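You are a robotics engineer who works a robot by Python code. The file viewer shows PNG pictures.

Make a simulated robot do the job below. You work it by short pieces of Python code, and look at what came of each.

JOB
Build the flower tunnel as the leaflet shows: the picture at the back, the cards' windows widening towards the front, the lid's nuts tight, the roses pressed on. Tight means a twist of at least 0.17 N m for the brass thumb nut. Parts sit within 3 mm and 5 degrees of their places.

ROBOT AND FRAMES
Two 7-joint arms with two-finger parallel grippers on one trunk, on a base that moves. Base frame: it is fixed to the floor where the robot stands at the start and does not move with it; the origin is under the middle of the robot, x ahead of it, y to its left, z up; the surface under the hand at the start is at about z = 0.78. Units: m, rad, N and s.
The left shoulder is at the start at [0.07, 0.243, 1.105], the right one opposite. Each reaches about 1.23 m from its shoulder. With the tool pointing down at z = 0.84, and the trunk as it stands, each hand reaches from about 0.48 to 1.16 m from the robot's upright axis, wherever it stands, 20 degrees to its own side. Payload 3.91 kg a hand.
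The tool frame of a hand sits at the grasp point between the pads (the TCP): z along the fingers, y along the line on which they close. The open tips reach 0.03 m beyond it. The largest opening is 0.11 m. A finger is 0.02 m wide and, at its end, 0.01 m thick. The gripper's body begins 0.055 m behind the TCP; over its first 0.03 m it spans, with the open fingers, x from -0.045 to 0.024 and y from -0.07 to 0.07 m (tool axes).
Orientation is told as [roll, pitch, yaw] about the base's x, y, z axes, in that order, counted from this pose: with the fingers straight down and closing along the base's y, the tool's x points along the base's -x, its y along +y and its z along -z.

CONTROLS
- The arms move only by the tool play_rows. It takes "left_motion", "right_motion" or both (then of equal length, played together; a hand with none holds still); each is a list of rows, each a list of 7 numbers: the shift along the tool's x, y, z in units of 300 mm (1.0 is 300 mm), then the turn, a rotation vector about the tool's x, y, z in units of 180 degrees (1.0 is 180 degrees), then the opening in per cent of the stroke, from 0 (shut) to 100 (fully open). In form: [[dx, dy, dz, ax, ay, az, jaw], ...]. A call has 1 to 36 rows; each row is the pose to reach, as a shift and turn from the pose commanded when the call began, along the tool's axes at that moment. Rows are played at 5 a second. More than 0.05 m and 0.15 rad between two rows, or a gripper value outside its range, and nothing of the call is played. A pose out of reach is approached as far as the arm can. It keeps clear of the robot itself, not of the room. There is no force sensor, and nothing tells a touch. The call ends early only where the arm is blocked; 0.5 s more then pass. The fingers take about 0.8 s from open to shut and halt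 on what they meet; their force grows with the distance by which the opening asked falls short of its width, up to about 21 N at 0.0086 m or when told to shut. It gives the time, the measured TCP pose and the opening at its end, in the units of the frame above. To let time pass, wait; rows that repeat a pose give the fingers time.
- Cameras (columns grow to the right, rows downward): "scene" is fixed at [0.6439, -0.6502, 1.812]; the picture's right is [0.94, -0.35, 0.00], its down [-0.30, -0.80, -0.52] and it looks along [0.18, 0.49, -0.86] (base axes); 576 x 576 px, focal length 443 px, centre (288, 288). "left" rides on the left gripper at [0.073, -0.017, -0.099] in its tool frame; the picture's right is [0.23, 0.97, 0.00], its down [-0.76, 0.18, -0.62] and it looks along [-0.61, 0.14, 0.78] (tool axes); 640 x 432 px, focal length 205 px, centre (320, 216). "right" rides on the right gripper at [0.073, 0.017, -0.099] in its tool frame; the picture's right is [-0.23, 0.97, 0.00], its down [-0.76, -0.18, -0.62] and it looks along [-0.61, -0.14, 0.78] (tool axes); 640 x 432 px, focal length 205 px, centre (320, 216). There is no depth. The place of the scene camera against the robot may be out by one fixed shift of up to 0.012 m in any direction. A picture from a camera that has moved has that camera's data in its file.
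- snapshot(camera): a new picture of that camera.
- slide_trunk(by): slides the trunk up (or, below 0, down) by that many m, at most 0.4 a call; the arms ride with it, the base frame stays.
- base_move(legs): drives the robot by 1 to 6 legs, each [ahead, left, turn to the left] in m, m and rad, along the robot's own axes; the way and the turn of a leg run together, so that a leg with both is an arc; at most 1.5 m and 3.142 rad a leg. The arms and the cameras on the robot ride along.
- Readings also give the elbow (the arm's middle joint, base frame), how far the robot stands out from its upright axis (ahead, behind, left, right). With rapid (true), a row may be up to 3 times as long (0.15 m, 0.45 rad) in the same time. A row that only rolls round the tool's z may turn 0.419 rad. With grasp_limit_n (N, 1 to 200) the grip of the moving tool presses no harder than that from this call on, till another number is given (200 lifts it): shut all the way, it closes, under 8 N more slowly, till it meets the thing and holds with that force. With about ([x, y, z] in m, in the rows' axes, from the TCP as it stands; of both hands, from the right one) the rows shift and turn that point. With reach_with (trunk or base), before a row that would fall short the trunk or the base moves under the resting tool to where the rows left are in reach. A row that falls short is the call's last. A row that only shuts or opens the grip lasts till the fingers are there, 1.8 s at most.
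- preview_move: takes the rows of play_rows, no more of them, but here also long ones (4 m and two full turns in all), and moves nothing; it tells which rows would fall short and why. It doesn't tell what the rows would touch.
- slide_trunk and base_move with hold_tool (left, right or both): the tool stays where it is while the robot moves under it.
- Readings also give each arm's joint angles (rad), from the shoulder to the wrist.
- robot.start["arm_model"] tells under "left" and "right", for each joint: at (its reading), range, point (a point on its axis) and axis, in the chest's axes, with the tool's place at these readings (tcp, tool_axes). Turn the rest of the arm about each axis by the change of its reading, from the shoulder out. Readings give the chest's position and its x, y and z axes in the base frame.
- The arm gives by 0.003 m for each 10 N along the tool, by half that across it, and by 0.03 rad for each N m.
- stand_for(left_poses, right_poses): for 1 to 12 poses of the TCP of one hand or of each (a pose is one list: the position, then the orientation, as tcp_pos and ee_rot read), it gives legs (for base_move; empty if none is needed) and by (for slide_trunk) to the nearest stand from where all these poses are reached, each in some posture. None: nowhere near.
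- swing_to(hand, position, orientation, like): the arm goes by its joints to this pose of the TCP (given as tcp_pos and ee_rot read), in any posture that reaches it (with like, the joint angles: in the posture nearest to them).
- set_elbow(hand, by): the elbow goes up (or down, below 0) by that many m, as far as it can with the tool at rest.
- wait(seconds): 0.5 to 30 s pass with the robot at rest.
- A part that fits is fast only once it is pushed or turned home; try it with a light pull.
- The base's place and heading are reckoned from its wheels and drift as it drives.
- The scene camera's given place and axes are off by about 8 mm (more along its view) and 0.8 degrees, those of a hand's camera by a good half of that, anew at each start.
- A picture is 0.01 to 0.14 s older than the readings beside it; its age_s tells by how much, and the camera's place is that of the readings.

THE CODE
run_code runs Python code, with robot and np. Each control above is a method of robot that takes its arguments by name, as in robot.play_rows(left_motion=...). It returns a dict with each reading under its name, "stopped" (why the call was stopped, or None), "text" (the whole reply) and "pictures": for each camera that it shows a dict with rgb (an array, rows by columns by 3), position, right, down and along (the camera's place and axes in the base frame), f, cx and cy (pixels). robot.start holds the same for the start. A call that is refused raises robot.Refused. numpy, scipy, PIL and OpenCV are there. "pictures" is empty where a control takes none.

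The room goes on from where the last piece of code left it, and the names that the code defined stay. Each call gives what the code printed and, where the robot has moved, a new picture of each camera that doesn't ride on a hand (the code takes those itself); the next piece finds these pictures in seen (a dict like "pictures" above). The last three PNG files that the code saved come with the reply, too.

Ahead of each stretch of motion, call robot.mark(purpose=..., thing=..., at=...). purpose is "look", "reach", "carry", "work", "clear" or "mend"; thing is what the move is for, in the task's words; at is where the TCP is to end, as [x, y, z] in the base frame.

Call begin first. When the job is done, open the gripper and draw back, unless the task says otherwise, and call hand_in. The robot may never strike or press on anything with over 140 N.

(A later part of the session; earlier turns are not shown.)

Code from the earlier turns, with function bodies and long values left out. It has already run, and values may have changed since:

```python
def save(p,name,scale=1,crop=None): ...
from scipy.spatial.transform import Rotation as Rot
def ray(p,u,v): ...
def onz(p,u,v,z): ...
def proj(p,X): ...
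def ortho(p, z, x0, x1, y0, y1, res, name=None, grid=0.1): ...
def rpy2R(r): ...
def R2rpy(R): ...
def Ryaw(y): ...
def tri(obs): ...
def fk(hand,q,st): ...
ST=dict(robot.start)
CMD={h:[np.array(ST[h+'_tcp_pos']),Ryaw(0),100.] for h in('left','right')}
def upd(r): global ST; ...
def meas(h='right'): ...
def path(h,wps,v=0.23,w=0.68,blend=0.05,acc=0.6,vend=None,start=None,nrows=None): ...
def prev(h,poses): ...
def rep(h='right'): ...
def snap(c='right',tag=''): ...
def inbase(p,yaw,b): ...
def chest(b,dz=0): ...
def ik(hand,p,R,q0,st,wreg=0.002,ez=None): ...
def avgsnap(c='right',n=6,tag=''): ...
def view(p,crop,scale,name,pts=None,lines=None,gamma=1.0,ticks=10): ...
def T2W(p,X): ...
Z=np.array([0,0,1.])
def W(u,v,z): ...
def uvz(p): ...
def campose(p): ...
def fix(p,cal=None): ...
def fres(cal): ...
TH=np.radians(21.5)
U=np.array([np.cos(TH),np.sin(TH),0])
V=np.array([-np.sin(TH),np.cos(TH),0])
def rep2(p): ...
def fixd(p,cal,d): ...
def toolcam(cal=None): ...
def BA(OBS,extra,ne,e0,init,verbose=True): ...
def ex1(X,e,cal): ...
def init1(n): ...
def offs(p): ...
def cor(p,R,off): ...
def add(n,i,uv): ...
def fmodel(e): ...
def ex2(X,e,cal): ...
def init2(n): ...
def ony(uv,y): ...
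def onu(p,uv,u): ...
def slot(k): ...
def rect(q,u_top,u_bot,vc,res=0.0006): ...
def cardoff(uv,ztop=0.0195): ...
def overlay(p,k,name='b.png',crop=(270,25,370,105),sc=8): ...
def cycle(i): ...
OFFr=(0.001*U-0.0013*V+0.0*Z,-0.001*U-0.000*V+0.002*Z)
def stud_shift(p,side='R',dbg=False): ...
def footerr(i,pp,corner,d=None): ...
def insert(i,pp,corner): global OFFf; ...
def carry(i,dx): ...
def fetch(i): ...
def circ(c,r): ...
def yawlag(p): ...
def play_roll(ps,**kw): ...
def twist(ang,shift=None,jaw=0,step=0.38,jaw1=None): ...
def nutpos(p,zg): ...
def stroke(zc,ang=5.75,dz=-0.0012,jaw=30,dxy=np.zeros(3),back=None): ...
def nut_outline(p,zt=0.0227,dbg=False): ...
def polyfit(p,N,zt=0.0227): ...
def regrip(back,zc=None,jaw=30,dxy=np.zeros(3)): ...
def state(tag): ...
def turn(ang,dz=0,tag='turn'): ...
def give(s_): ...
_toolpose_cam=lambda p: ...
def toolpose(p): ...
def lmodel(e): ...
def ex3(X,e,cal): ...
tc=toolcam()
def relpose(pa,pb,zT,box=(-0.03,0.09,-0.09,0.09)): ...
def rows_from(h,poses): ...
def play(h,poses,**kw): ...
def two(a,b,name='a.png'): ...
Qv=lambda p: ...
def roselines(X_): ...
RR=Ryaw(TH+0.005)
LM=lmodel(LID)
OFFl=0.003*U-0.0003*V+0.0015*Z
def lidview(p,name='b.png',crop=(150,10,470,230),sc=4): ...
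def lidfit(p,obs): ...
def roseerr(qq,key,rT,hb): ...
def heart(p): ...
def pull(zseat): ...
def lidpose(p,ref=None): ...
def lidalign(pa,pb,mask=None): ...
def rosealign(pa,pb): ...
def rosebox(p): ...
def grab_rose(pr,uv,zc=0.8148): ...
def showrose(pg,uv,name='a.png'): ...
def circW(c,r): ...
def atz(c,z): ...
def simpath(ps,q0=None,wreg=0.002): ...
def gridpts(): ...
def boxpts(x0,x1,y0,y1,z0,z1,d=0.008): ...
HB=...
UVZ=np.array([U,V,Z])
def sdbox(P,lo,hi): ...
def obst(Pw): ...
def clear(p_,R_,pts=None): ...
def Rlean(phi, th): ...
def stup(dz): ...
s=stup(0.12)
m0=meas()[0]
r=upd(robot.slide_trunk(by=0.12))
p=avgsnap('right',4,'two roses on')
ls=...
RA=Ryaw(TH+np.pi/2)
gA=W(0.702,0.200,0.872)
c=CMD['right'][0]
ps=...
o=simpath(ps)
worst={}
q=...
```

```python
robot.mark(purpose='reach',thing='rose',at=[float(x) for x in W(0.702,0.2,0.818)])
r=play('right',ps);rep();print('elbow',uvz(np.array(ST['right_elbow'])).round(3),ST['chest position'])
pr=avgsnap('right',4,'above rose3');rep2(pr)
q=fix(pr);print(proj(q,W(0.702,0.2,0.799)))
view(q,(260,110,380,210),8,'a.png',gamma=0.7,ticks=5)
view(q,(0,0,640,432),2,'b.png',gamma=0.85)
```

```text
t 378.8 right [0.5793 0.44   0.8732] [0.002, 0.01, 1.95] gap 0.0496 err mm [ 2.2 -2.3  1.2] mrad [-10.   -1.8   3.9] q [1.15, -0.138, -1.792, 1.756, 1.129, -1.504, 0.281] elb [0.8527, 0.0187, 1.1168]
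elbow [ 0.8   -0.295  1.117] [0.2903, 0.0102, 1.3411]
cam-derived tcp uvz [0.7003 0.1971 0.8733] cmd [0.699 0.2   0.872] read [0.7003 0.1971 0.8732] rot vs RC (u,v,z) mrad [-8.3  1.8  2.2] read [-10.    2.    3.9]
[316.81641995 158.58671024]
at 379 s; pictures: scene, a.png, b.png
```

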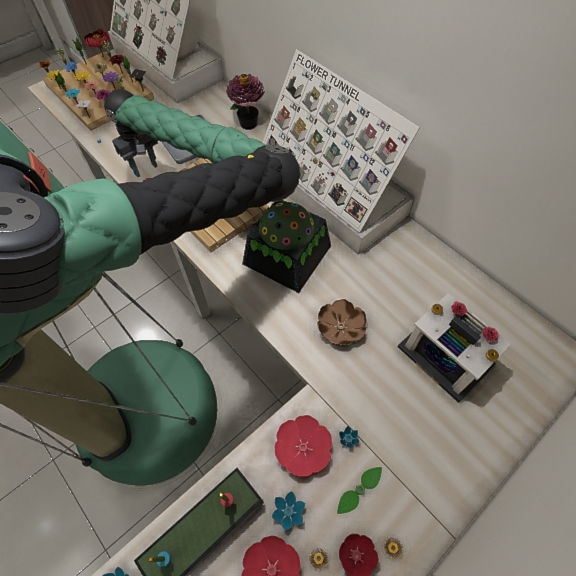

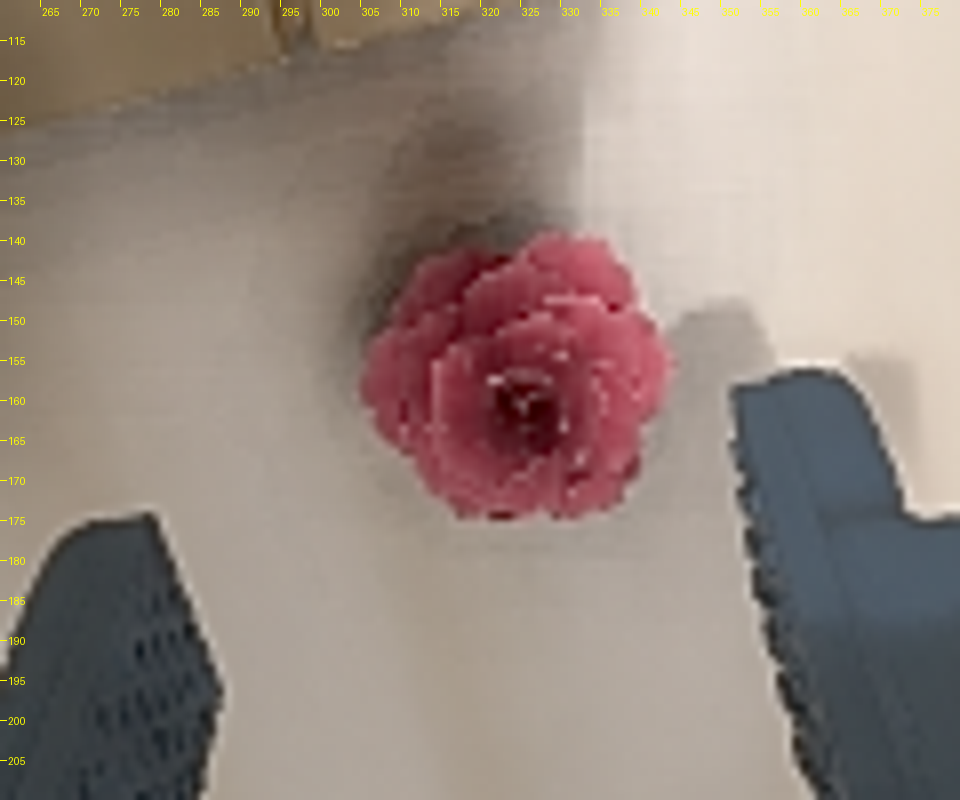

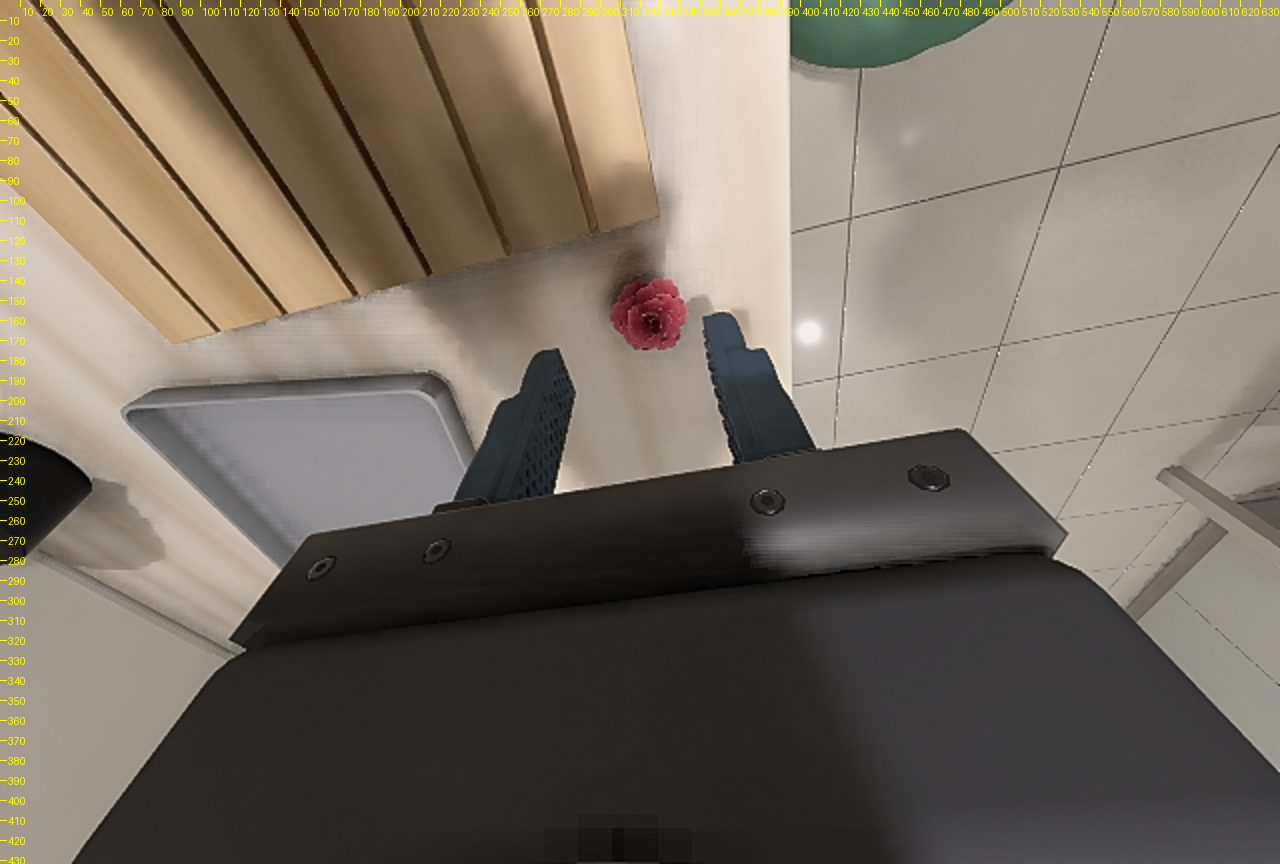

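```python
pg=grab_rose(pr,(325.2,160.0),zc=0.8162)
print('elbow',uvz(np.array(ST['right_elbow'])).round(3))
rT,hb=showrose(pg,(318,187.5))
```

```text
rose at [0.6949 0.203  0.799 ] offset [-5.4  5.9  0. ]
t 381.1 right [0.5705 0.4454 0.8155] [0.002, 0.008, 1.95] gap 0.035 err mm [ 0.6 -0.4 -0.7] mrad [-8.2 -1.1  3.9] q [1.096, -0.155, -1.852, 1.686, 1.077, -1.447, 0.264] elb [0.8391, 0.0239, 1.0917]
cam-derived tcp uvz [0.694  0.2048 0.8157] cmd [0.6936 0.2059 0.8162] read [0.694  0.2053 0.8155] rot vs RC (u,v,z) mrad [-7.3  2.5  2.4] read [-8.   2.   3.9]
[ 314.32  175.92   13.63   14.97 2196.01]
elbow [ 0.789 -0.285  1.092]
heart in tool [0.0001 0.0005 0.0172]
at 381 s; pictures: scene, a.png
```

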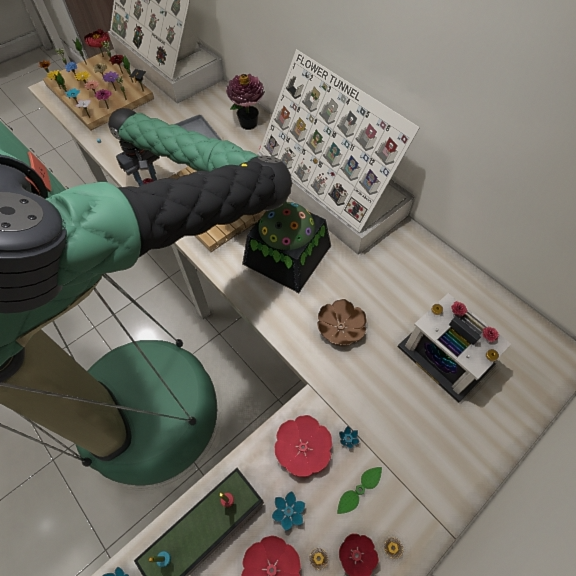

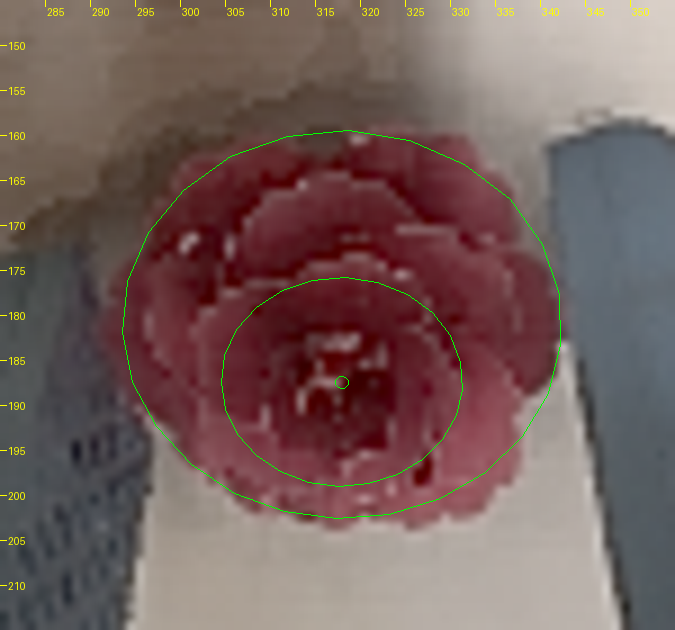

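```python
rT,hb=showrose(pg,(316.9,187.0))
key='pFR'
g=LM[key]+(hb+0.006)*Z-RR@np.r_[rT[:2],0]
tgt=g-0.004*U-0.0008*V-0.001*Z
c0=CMD['right'][0]
ps=path('right',[(atz(c0,1.0),RA,0),(W(0.78,-0.27,1.065),Ryaw(TH+0.9),0),(atz(tgt,1.02),RR,0),(tgt,RR,0,0.1)],blend=[0.11,0.15,0.04])
def checkpath(ps):
    o=simpath(ps);worst={}
    for (p_,R_,j),(q,e,pts) in zip(ps,o):
        for k,v in clear(p_,R_,pts).items():
            if k not in worst or v[0]<worst[k][0]: worst[k]=v+(tuple(uvz(p_).round(2)),)
    print(len(ps),'rows',{k:(v[0],v[1],[float(x) for x in v[2]]) for k,v in worst.items()},'q',o[-1][0].round(2),'elbow',uvz(o[-1][2][3]).round(3));print(prev('right',ps));return worst
wv=checkpath(ps)
assert wv['dome'][0]>0.04
robot.mark(purpose='carry',thing='rose',at=[float(x) for x in g])
r=play('right',ps);rep()
p=avgsnap('right',4,'rose3 over peg');rep2(p);print(rosebox(p))
lidview(p,crop=(170,60,520,260),sc=3.6)
def roseview(p,name='a.png'):
    view(dict(tc,rgb=p['rgb']),(280,145,355,215),9,name,gamma=0.55,ticks=5,lines=[circ(np.r_[rT[:2],hb-0.011],0.017),circ(np.r_[rT[:2],hb-0.018],0.009),circ(rT,0.0005)])
roseview(p)
q=fix(p);print({k:proj(q,LM[k]).round(1) for k in LM})
```

```text
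heart in tool [ 0.0007 -0.0002  0.0172]
32 rows {'leaflet': (0.222, 'fing', [0.81, -0.42, 1.05]), 'box': (0.228, 'fing', [0.81, -0.42, 1.05]), 'dahlia': (0.295, 'body', [0.69, 0.21, 0.84]), 'wall': (0.266, 'fore', [0.89, -0.82, 0.99]), 'dome': (0.056, 'fing', [0.78, -0.29, 1.06]), 'rack': (0.033, 'fing', [0.69, 0.21, 0.84])} q [ 1.19  1.32 -1.48  1.61  1.47 -1.3   0.18] elbow [ 0.411 -0.872  1.288]
every row is in reach
t 388.6 right [ 1.1314 -0.436   0.9609] [-0.007, 0.003, 0.381] gap 0.035 err mm [3.6 0.2 1.5] mrad [-7.6  0.2  0.8] q [1.197, 1.33, -1.47, 1.639, 1.454, -1.319, 0.209] elb [0.7057, -0.6723, 1.2812]
cam-derived tcp uvz [ 0.8928 -0.8212  0.9611] cmd [ 0.8894 -0.8192  0.9594] read [ 0.8929 -0.8203  0.9609] rot vs RC (u,v,z) mrad [   -9.6    -3.5 -1564.1] read [   -7.8    -3.2 -1565. ]
[ 318.16  179.62   13.98   14.27 1967.06]
Traceback (most recent call last):
  File "code122", line 18, in <module>
    lidview(p,crop=(170,60,520,260),sc=3.6)
    ~~~~~~~^^^^^^^^^^^^^^^^^^^^^^^^^^^^^^^^
  File "code88", line 10, in lidview
    return view(q,crop,sc,name,gamma=0.85,pts=[LM[k] for k in LM if k[0]=='p'],lines=None)
  File "code13", line 6, in view
    im=Image.fromarray(a.astype(np.uint8)).crop(crop);im=im.resize((im.width*scale,im.height*scale),Image.BICUBIC)
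                                                         ~~~~~~~~~^^^^^^^^^^^^^^^^^^^^^^^^^^^^^^^^^^^^^^^^^^^^^^^^
TypeError: 'float' object cannot be interpreted as an integer
at 389 s; pictures: scene, a.png
```

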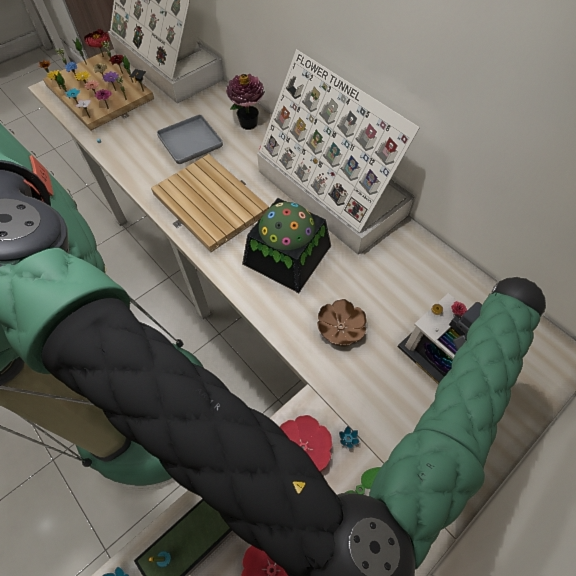

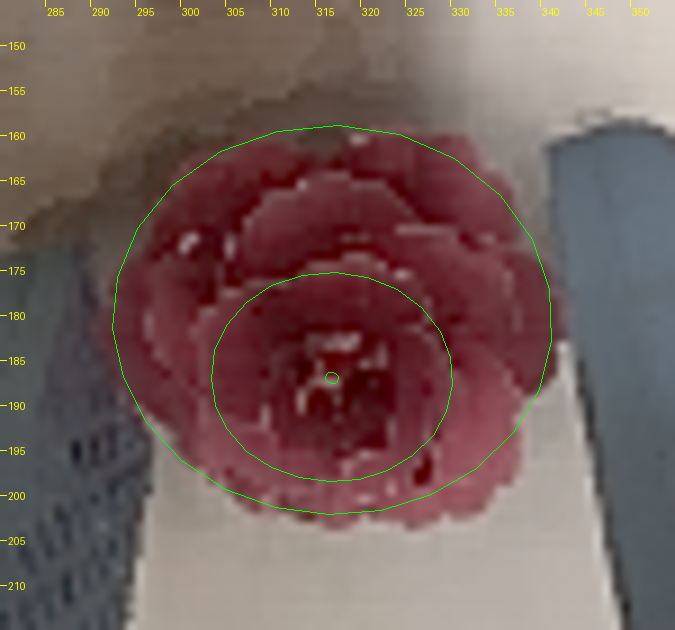

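```python
lidview(p,crop=(200,60,520,260),sc=4)
def roseview(p,name='a.png'):
    view(dict(tc,rgb=p['rgb']),(280,145,355,215),9,name,gamma=0.55,ticks=5,lines=[circ(np.r_[rT[:2],hb-0.011],0.017),circ(np.r_[rT[:2],hb-0.018],0.009),circ(rT,0.0005)])
roseview(p)
q=fix(p);print({k:proj(q,LM[k]).round(1) for k in LM})
```

```text
{'cBR': array([302.1, 253.5]), 'sBR': array([354.1, 245.7]), 'pBR': array([338. , 237.8]), 'cFR': array([258.2, 151.2]), 'sFR': array([333.5, 133.6]), 'pFR': array([321.4, 170.8]), 'cBL': array([469.1, 228.4]), 'sBL': array([408.3, 237.5]), 'pBL': array([427.6, 223.7]), 'cFL': array([509.9,  92.3]), 'sFL': array([414.8, 114.6]), 'pFL': array([437.4, 146.6])}
at 389 s; pictures: b.png, a.png
```

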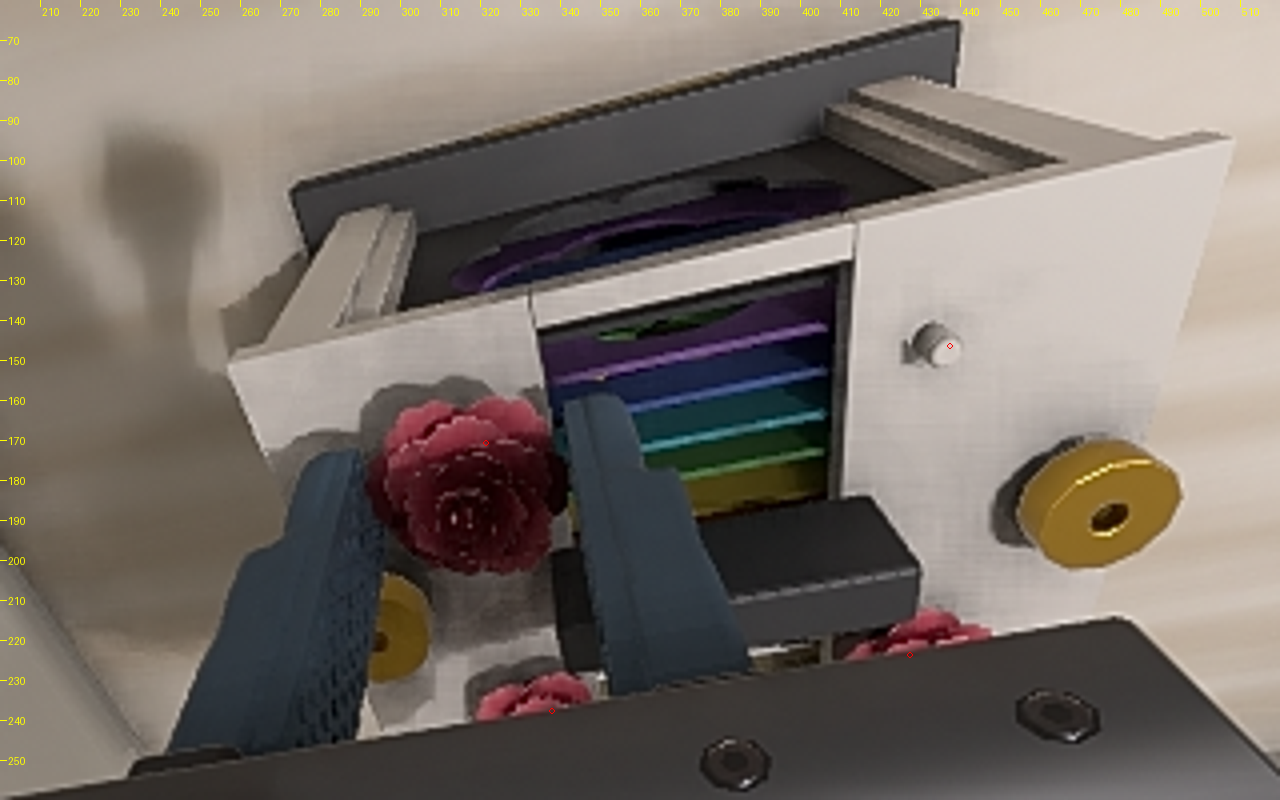

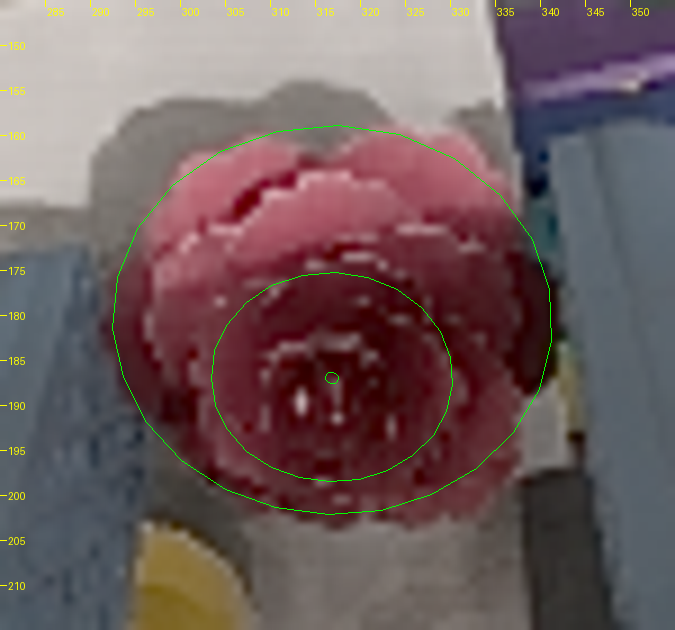

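```python
qq=lidfit(p,{'pFL':(435.6,147.6),'cFR':(257.0,151.6),'cFL':(508.2,95.0),'sFR':(332.6,134.3),'sFL':(413.6,115.8)})
e_=roseerr(qq,key,rT,hb);print(rT,hb)
```

```text
fit res px [ 0.3  0.4  0.2 -0.1 -0.2 -0.5 -0.2  0.1 -0.1  0.2] shift [-0.3  1.  -0.1] [-0.1 -0.1  5.7]
peg minus rose foot mm [ 1.   2.1 -6.5]
[ 0.00066222 -0.0001783   0.01722809] 0.03472808990313003
at 389 s; pictures: none, as the robot has not moved
```

```python
e_[2]=0
c=CMD['right'][0]+0.95*e_;a=c.copy();a[2]-=0.003;c[2]=0.9485
robot.mark(purpose='carry',thing='rose',at=[float(x) for x in c+OFFl])
r=play('right',path('right',[(a,RR,0,0.02),(c,RR,0,0.015)],blend=0.001));rep()
p2=avgsnap('right',4,'rose3 half on');rep2(p2);print(rosebox(p2))
lidview(p2,crop=(210,60,530,260),sc=4);roseview(p2)
q=fix(p2);print({k:proj(q,LM[k]).round(1) for k in LM if k[1]=='F'})
```

```text
t 389.9 right [ 1.1332 -0.434   0.9504] [-0.012, 0.003, 0.381] gap 0.035 err mm [ 5.2 -0.   1.9] mrad [-12.3  -1.7   0.8] q [1.185, 1.323, -1.473, 1.635, 1.443, -1.306, 0.216] elb [0.7077, -0.67, 1.2815]
cam-derived tcp uvz [ 0.8941 -0.819   0.951 ] cmd [ 0.8904 -0.8172  0.9485] read [ 0.8953 -0.8191  0.9504] rot vs RC (u,v,z) mrad [  -12.     -6.7 -1565.2] read [  -11.8    -7.1 -1565. ]
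[ 318.69  178.95   13.95   13.26 1970.73]
{'cFR': array([251.5, 155.3]), 'sFR': array([330.8, 136.9]), 'pFR': array([318.3, 176. ]), 'cFL': array([519.7,  93.1]), 'sFL': array([417.4, 116.8]), 'pFL': array([441.3, 150.8])}
at 390 s; pictures: scene, b.png, a.png
```

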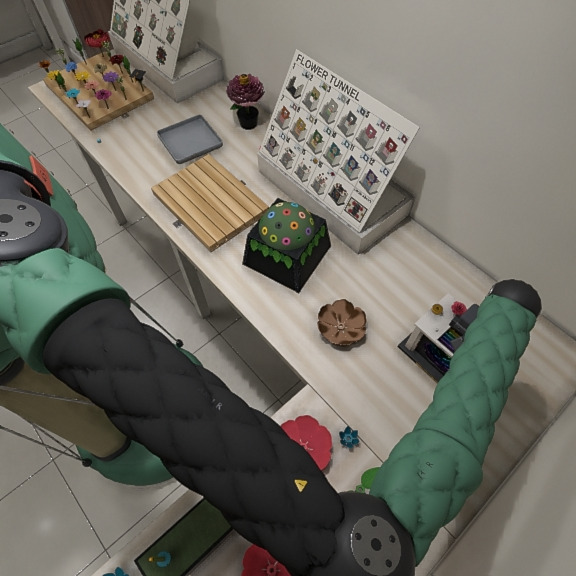

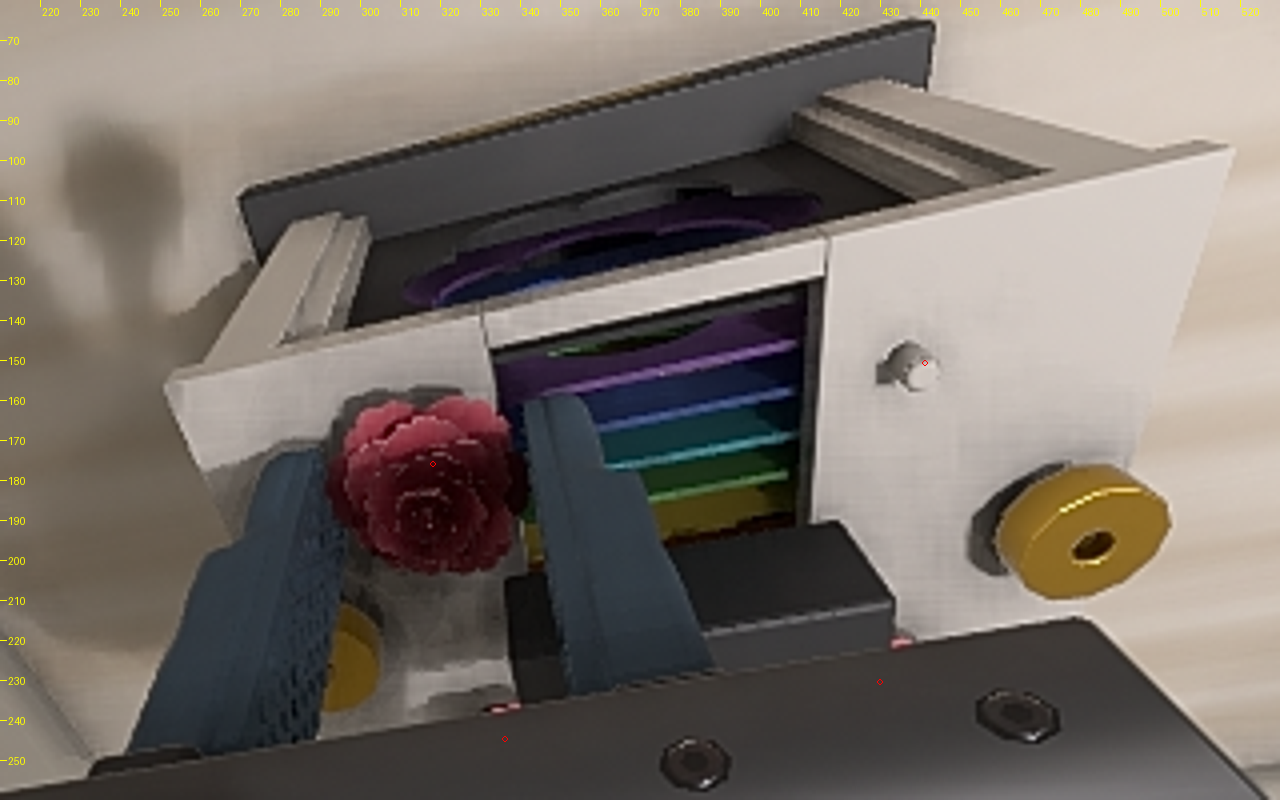

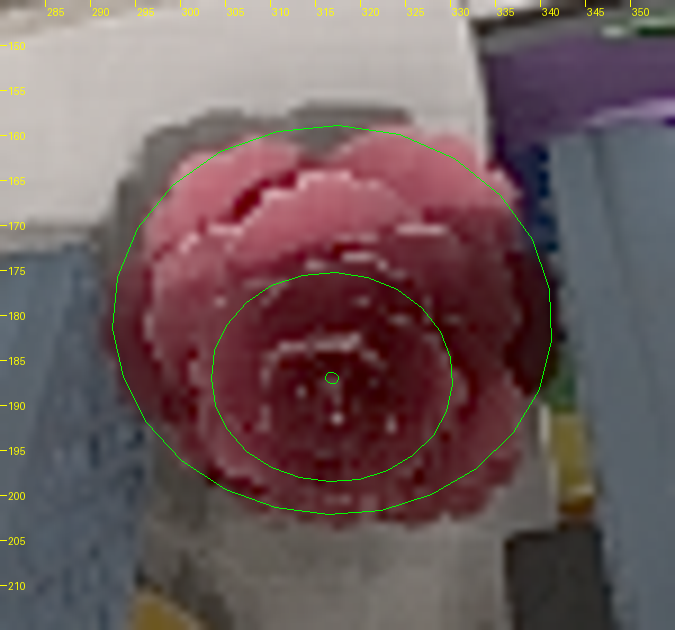

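```python
qq=lidfit(p2,{'pFL':(440.3,153.9),'cFR':(250.8,157.0),'cFL':(518.3,97.4),'sFR':(330.7,139.0),'sFL':(416.8,119.8)})
e_=roseerr(qq,key,rT,hb)
```

```text
fit res px [ 0.  -0.1  0.3 -0.   0.  -0.2 -0.3  0.2 -0.1  0.1] shift [-1.2  0.7 -0.6] [-0.  -0.   6.2]
peg minus rose foot mm [0.6 0.4 4.1]
at 390 s; pictures: none, as the robot has not moved
```

```python
c=CMD['right'][0].copy()+0.0003*V;c[2]=0.9362
robot.mark(purpose='work',thing='rose',at=[float(c[0]+OFFl[0]),float(c[1]+OFFl[1]),0.947])
r=play('right',path('right',[(c,RR,0,0.02)])+[(c,RR,0)]);rep()
p3=avgsnap('right',4,'rose3 pressed');rep2(p3);print(rosebox(p3))
lidview(p3,crop=(210,60,530,260),sc=4);roseview(p3)
```

```text
t 391.0 right [ 1.132  -0.4333  0.9472] [-0.017, 0.001, 0.383] gap 0.035 err mm [ 4.1  0.4 11. ] mrad [-16.1  -5.4   2.8] q [1.178, 1.318, -1.471, 1.627, 1.44, -1.3, 0.215] elb [0.7125, -0.6694, 1.2761]
cam-derived tcp uvz [ 0.8946 -0.8189  0.9473] cmd [ 0.8904 -0.8169  0.9362] read [ 0.8944 -0.818   0.9472] rot vs RC (u,v,z) mrad [  -14.2   -11.1 -1564.5] read [  -14.1   -12.6 -1563. ]
[ 318.53  179.07   13.88   13.   1947.84]
at 391 s; pictures: scene, b.png, a.png
```

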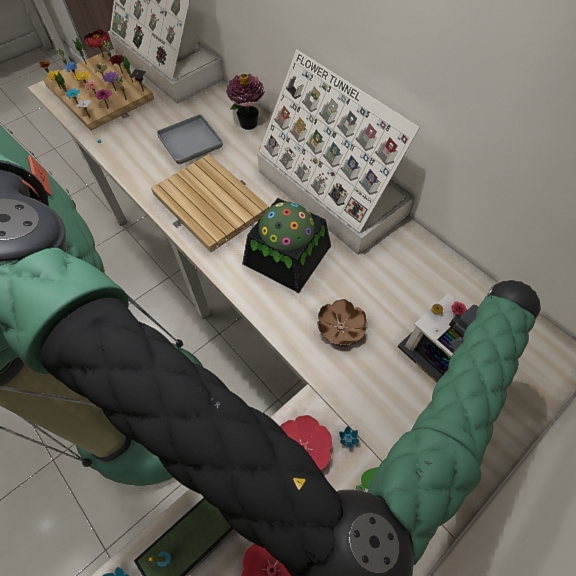

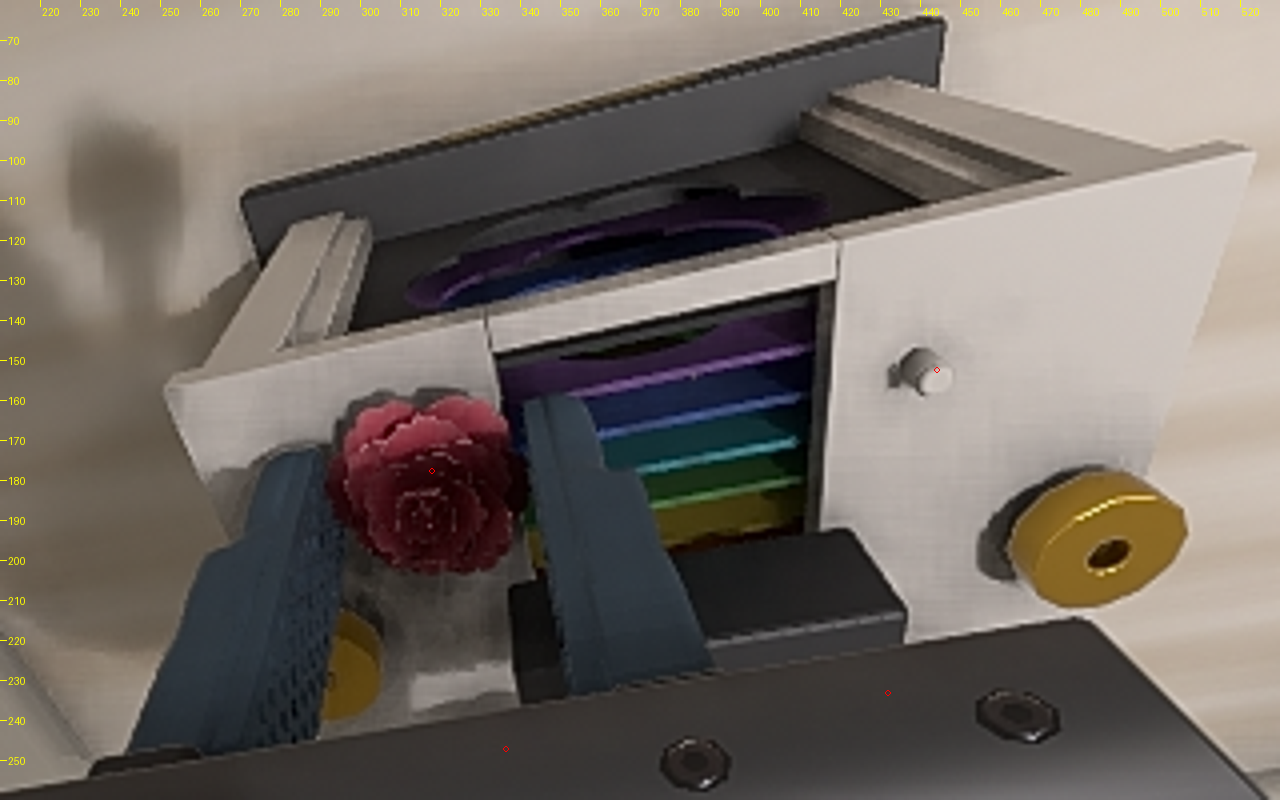

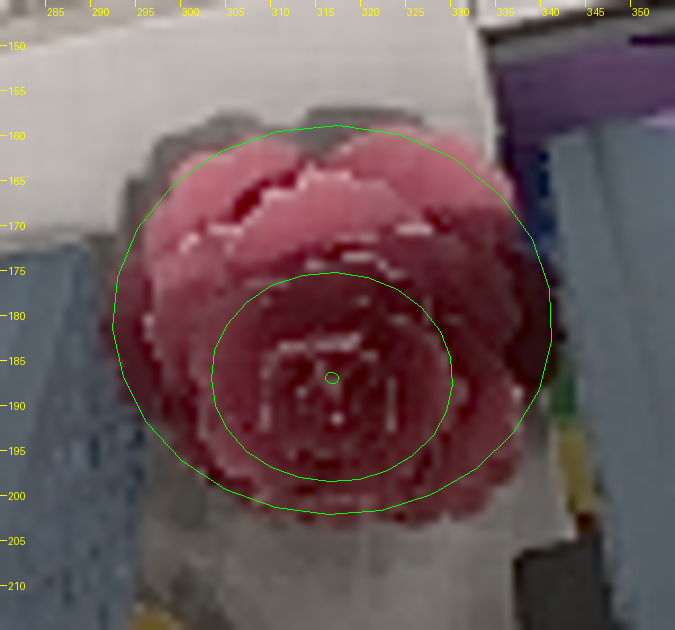

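```python
c=CMD['right'][0].copy()
robot.mark(purpose='work',thing='rose',at=[float(c[0]+OFFl[0]),float(c[1]+OFFl[1]),0.952])
r=play('right',[(atz(c,0.9405),RR,0),(atz(c,0.9443),RR,0)]);rep()
pa=avgsnap('right',4,'rose3 eased');print(rosebox(pa))
r=play('right',[(atz(c,0.9443),RR,0)]*2+[(atz(c,z),RR,0) for z in (0.946,0.948,0.950,0.9515)],grasp_limit_n=1);rep()
pb=avgsnap('right',4,'rose3 pulled');print(rosebox(pb))
roseview(pa,'a.png');roseview(pb,'b.png');lidview(pb,'c.png',crop=(210,60,530,260),sc=4)
```

```text
t 391.7 right [ 1.1321 -0.4334  0.9472] [-0.013, 0.003, 0.382] gap 0.035 err mm [4.2 0.3 2.9] mrad [-13.2  -2.1   1.8] q [1.178, 1.321, -1.468, 1.632, 1.443, -1.302, 0.213] elb [0.708, -0.6713, 1.2767]
[ 318.53  179.11   13.87   13.   1954.58]
t 393.3 right [ 1.1318 -0.4338  0.9536] [-0.009, 0.004, 0.383] gap 0.0364 err mm [ 3.9 -0.1  2.1] mrad [-9.8  0.4  2.8] q [1.182, 1.323, -1.461, 1.635, 1.449, -1.314, 0.211] elb [0.7105, -0.6701, 1.28]
[ 318.52  177.29   14.     13.48 1941.07]
at 393 s; pictures: scene, a.png, b.png, c.png
```

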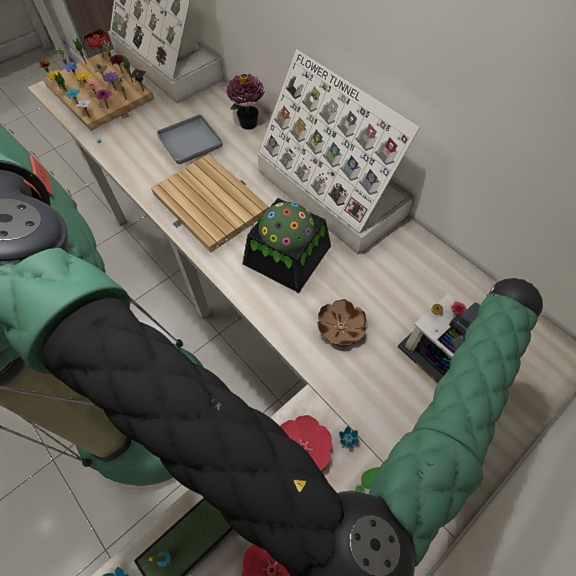

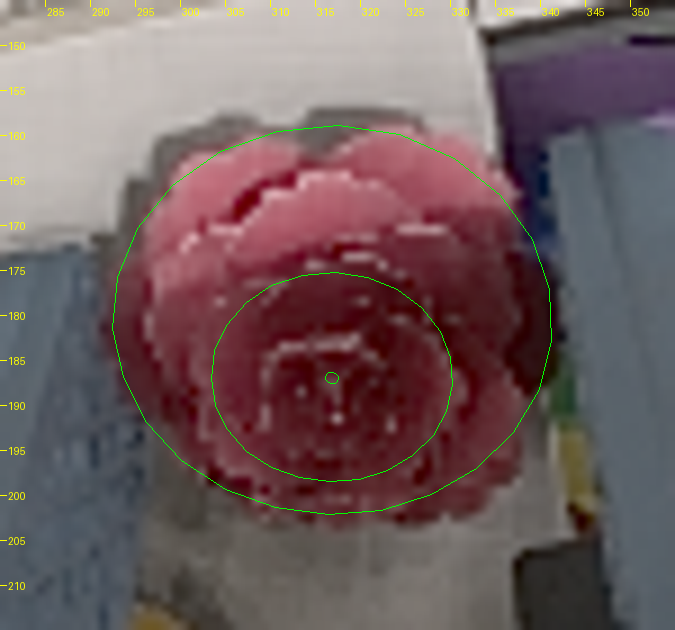

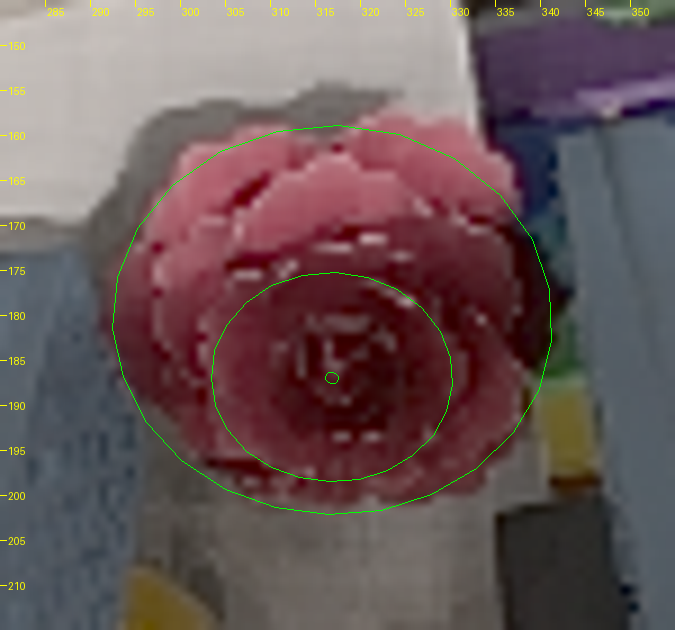

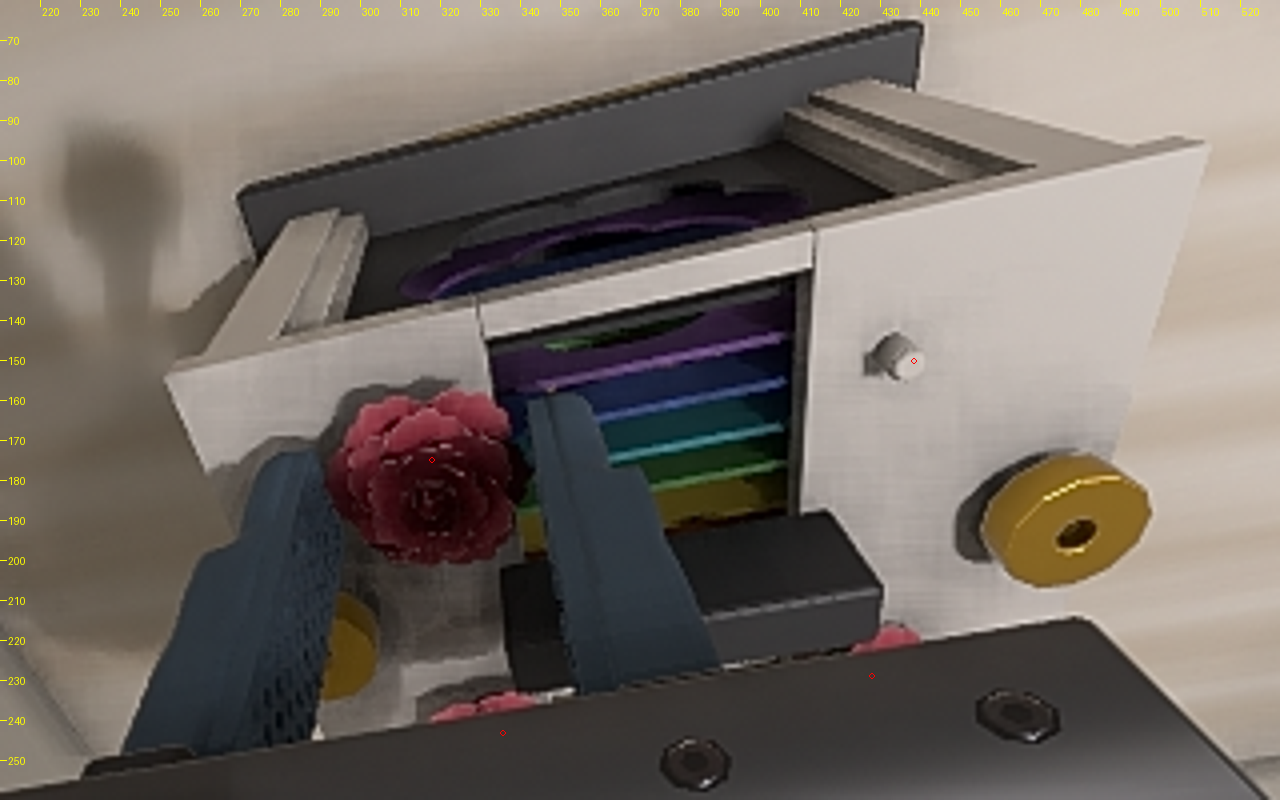

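```python
qa=lidfit(pa,{'pFL':(443.5,155.0),'cFR':(251.0,157.2),'cFL':(523.6,98.2),'sFR':(331.6,139.8),'sFL':(419.4,120.2)})
try: print(rosealign(pa,pb))
except Exception as e: print(e)
try: print(lidalign(pa,pb))
except Exception as e: print(e)
view(fix(pa),(240,120,400,220),7,'a.png',gamma=0.7,ticks=5)
view(fix(pb),(240,120,400,220),7,'b.png',gamma=0.7,ticks=5)
lidview(pa,'c.png',crop=(210,60,530,260),sc=4)
```

```text
fit res px [-0.1  0.  -0.1  0.3 -0.1 -0.5  0.  -0.   0.3  0.3] shift [-1.  -0.7  0.4] [-0.5 -0.1  8.8]
(0.888, 'scale', array([1.373, 0.776], dtype=float32), 'shift', array([-0.52, -1.43]))
(0.936, 4.23)
at 393 s; pictures: a.png, b.png, c.png
```

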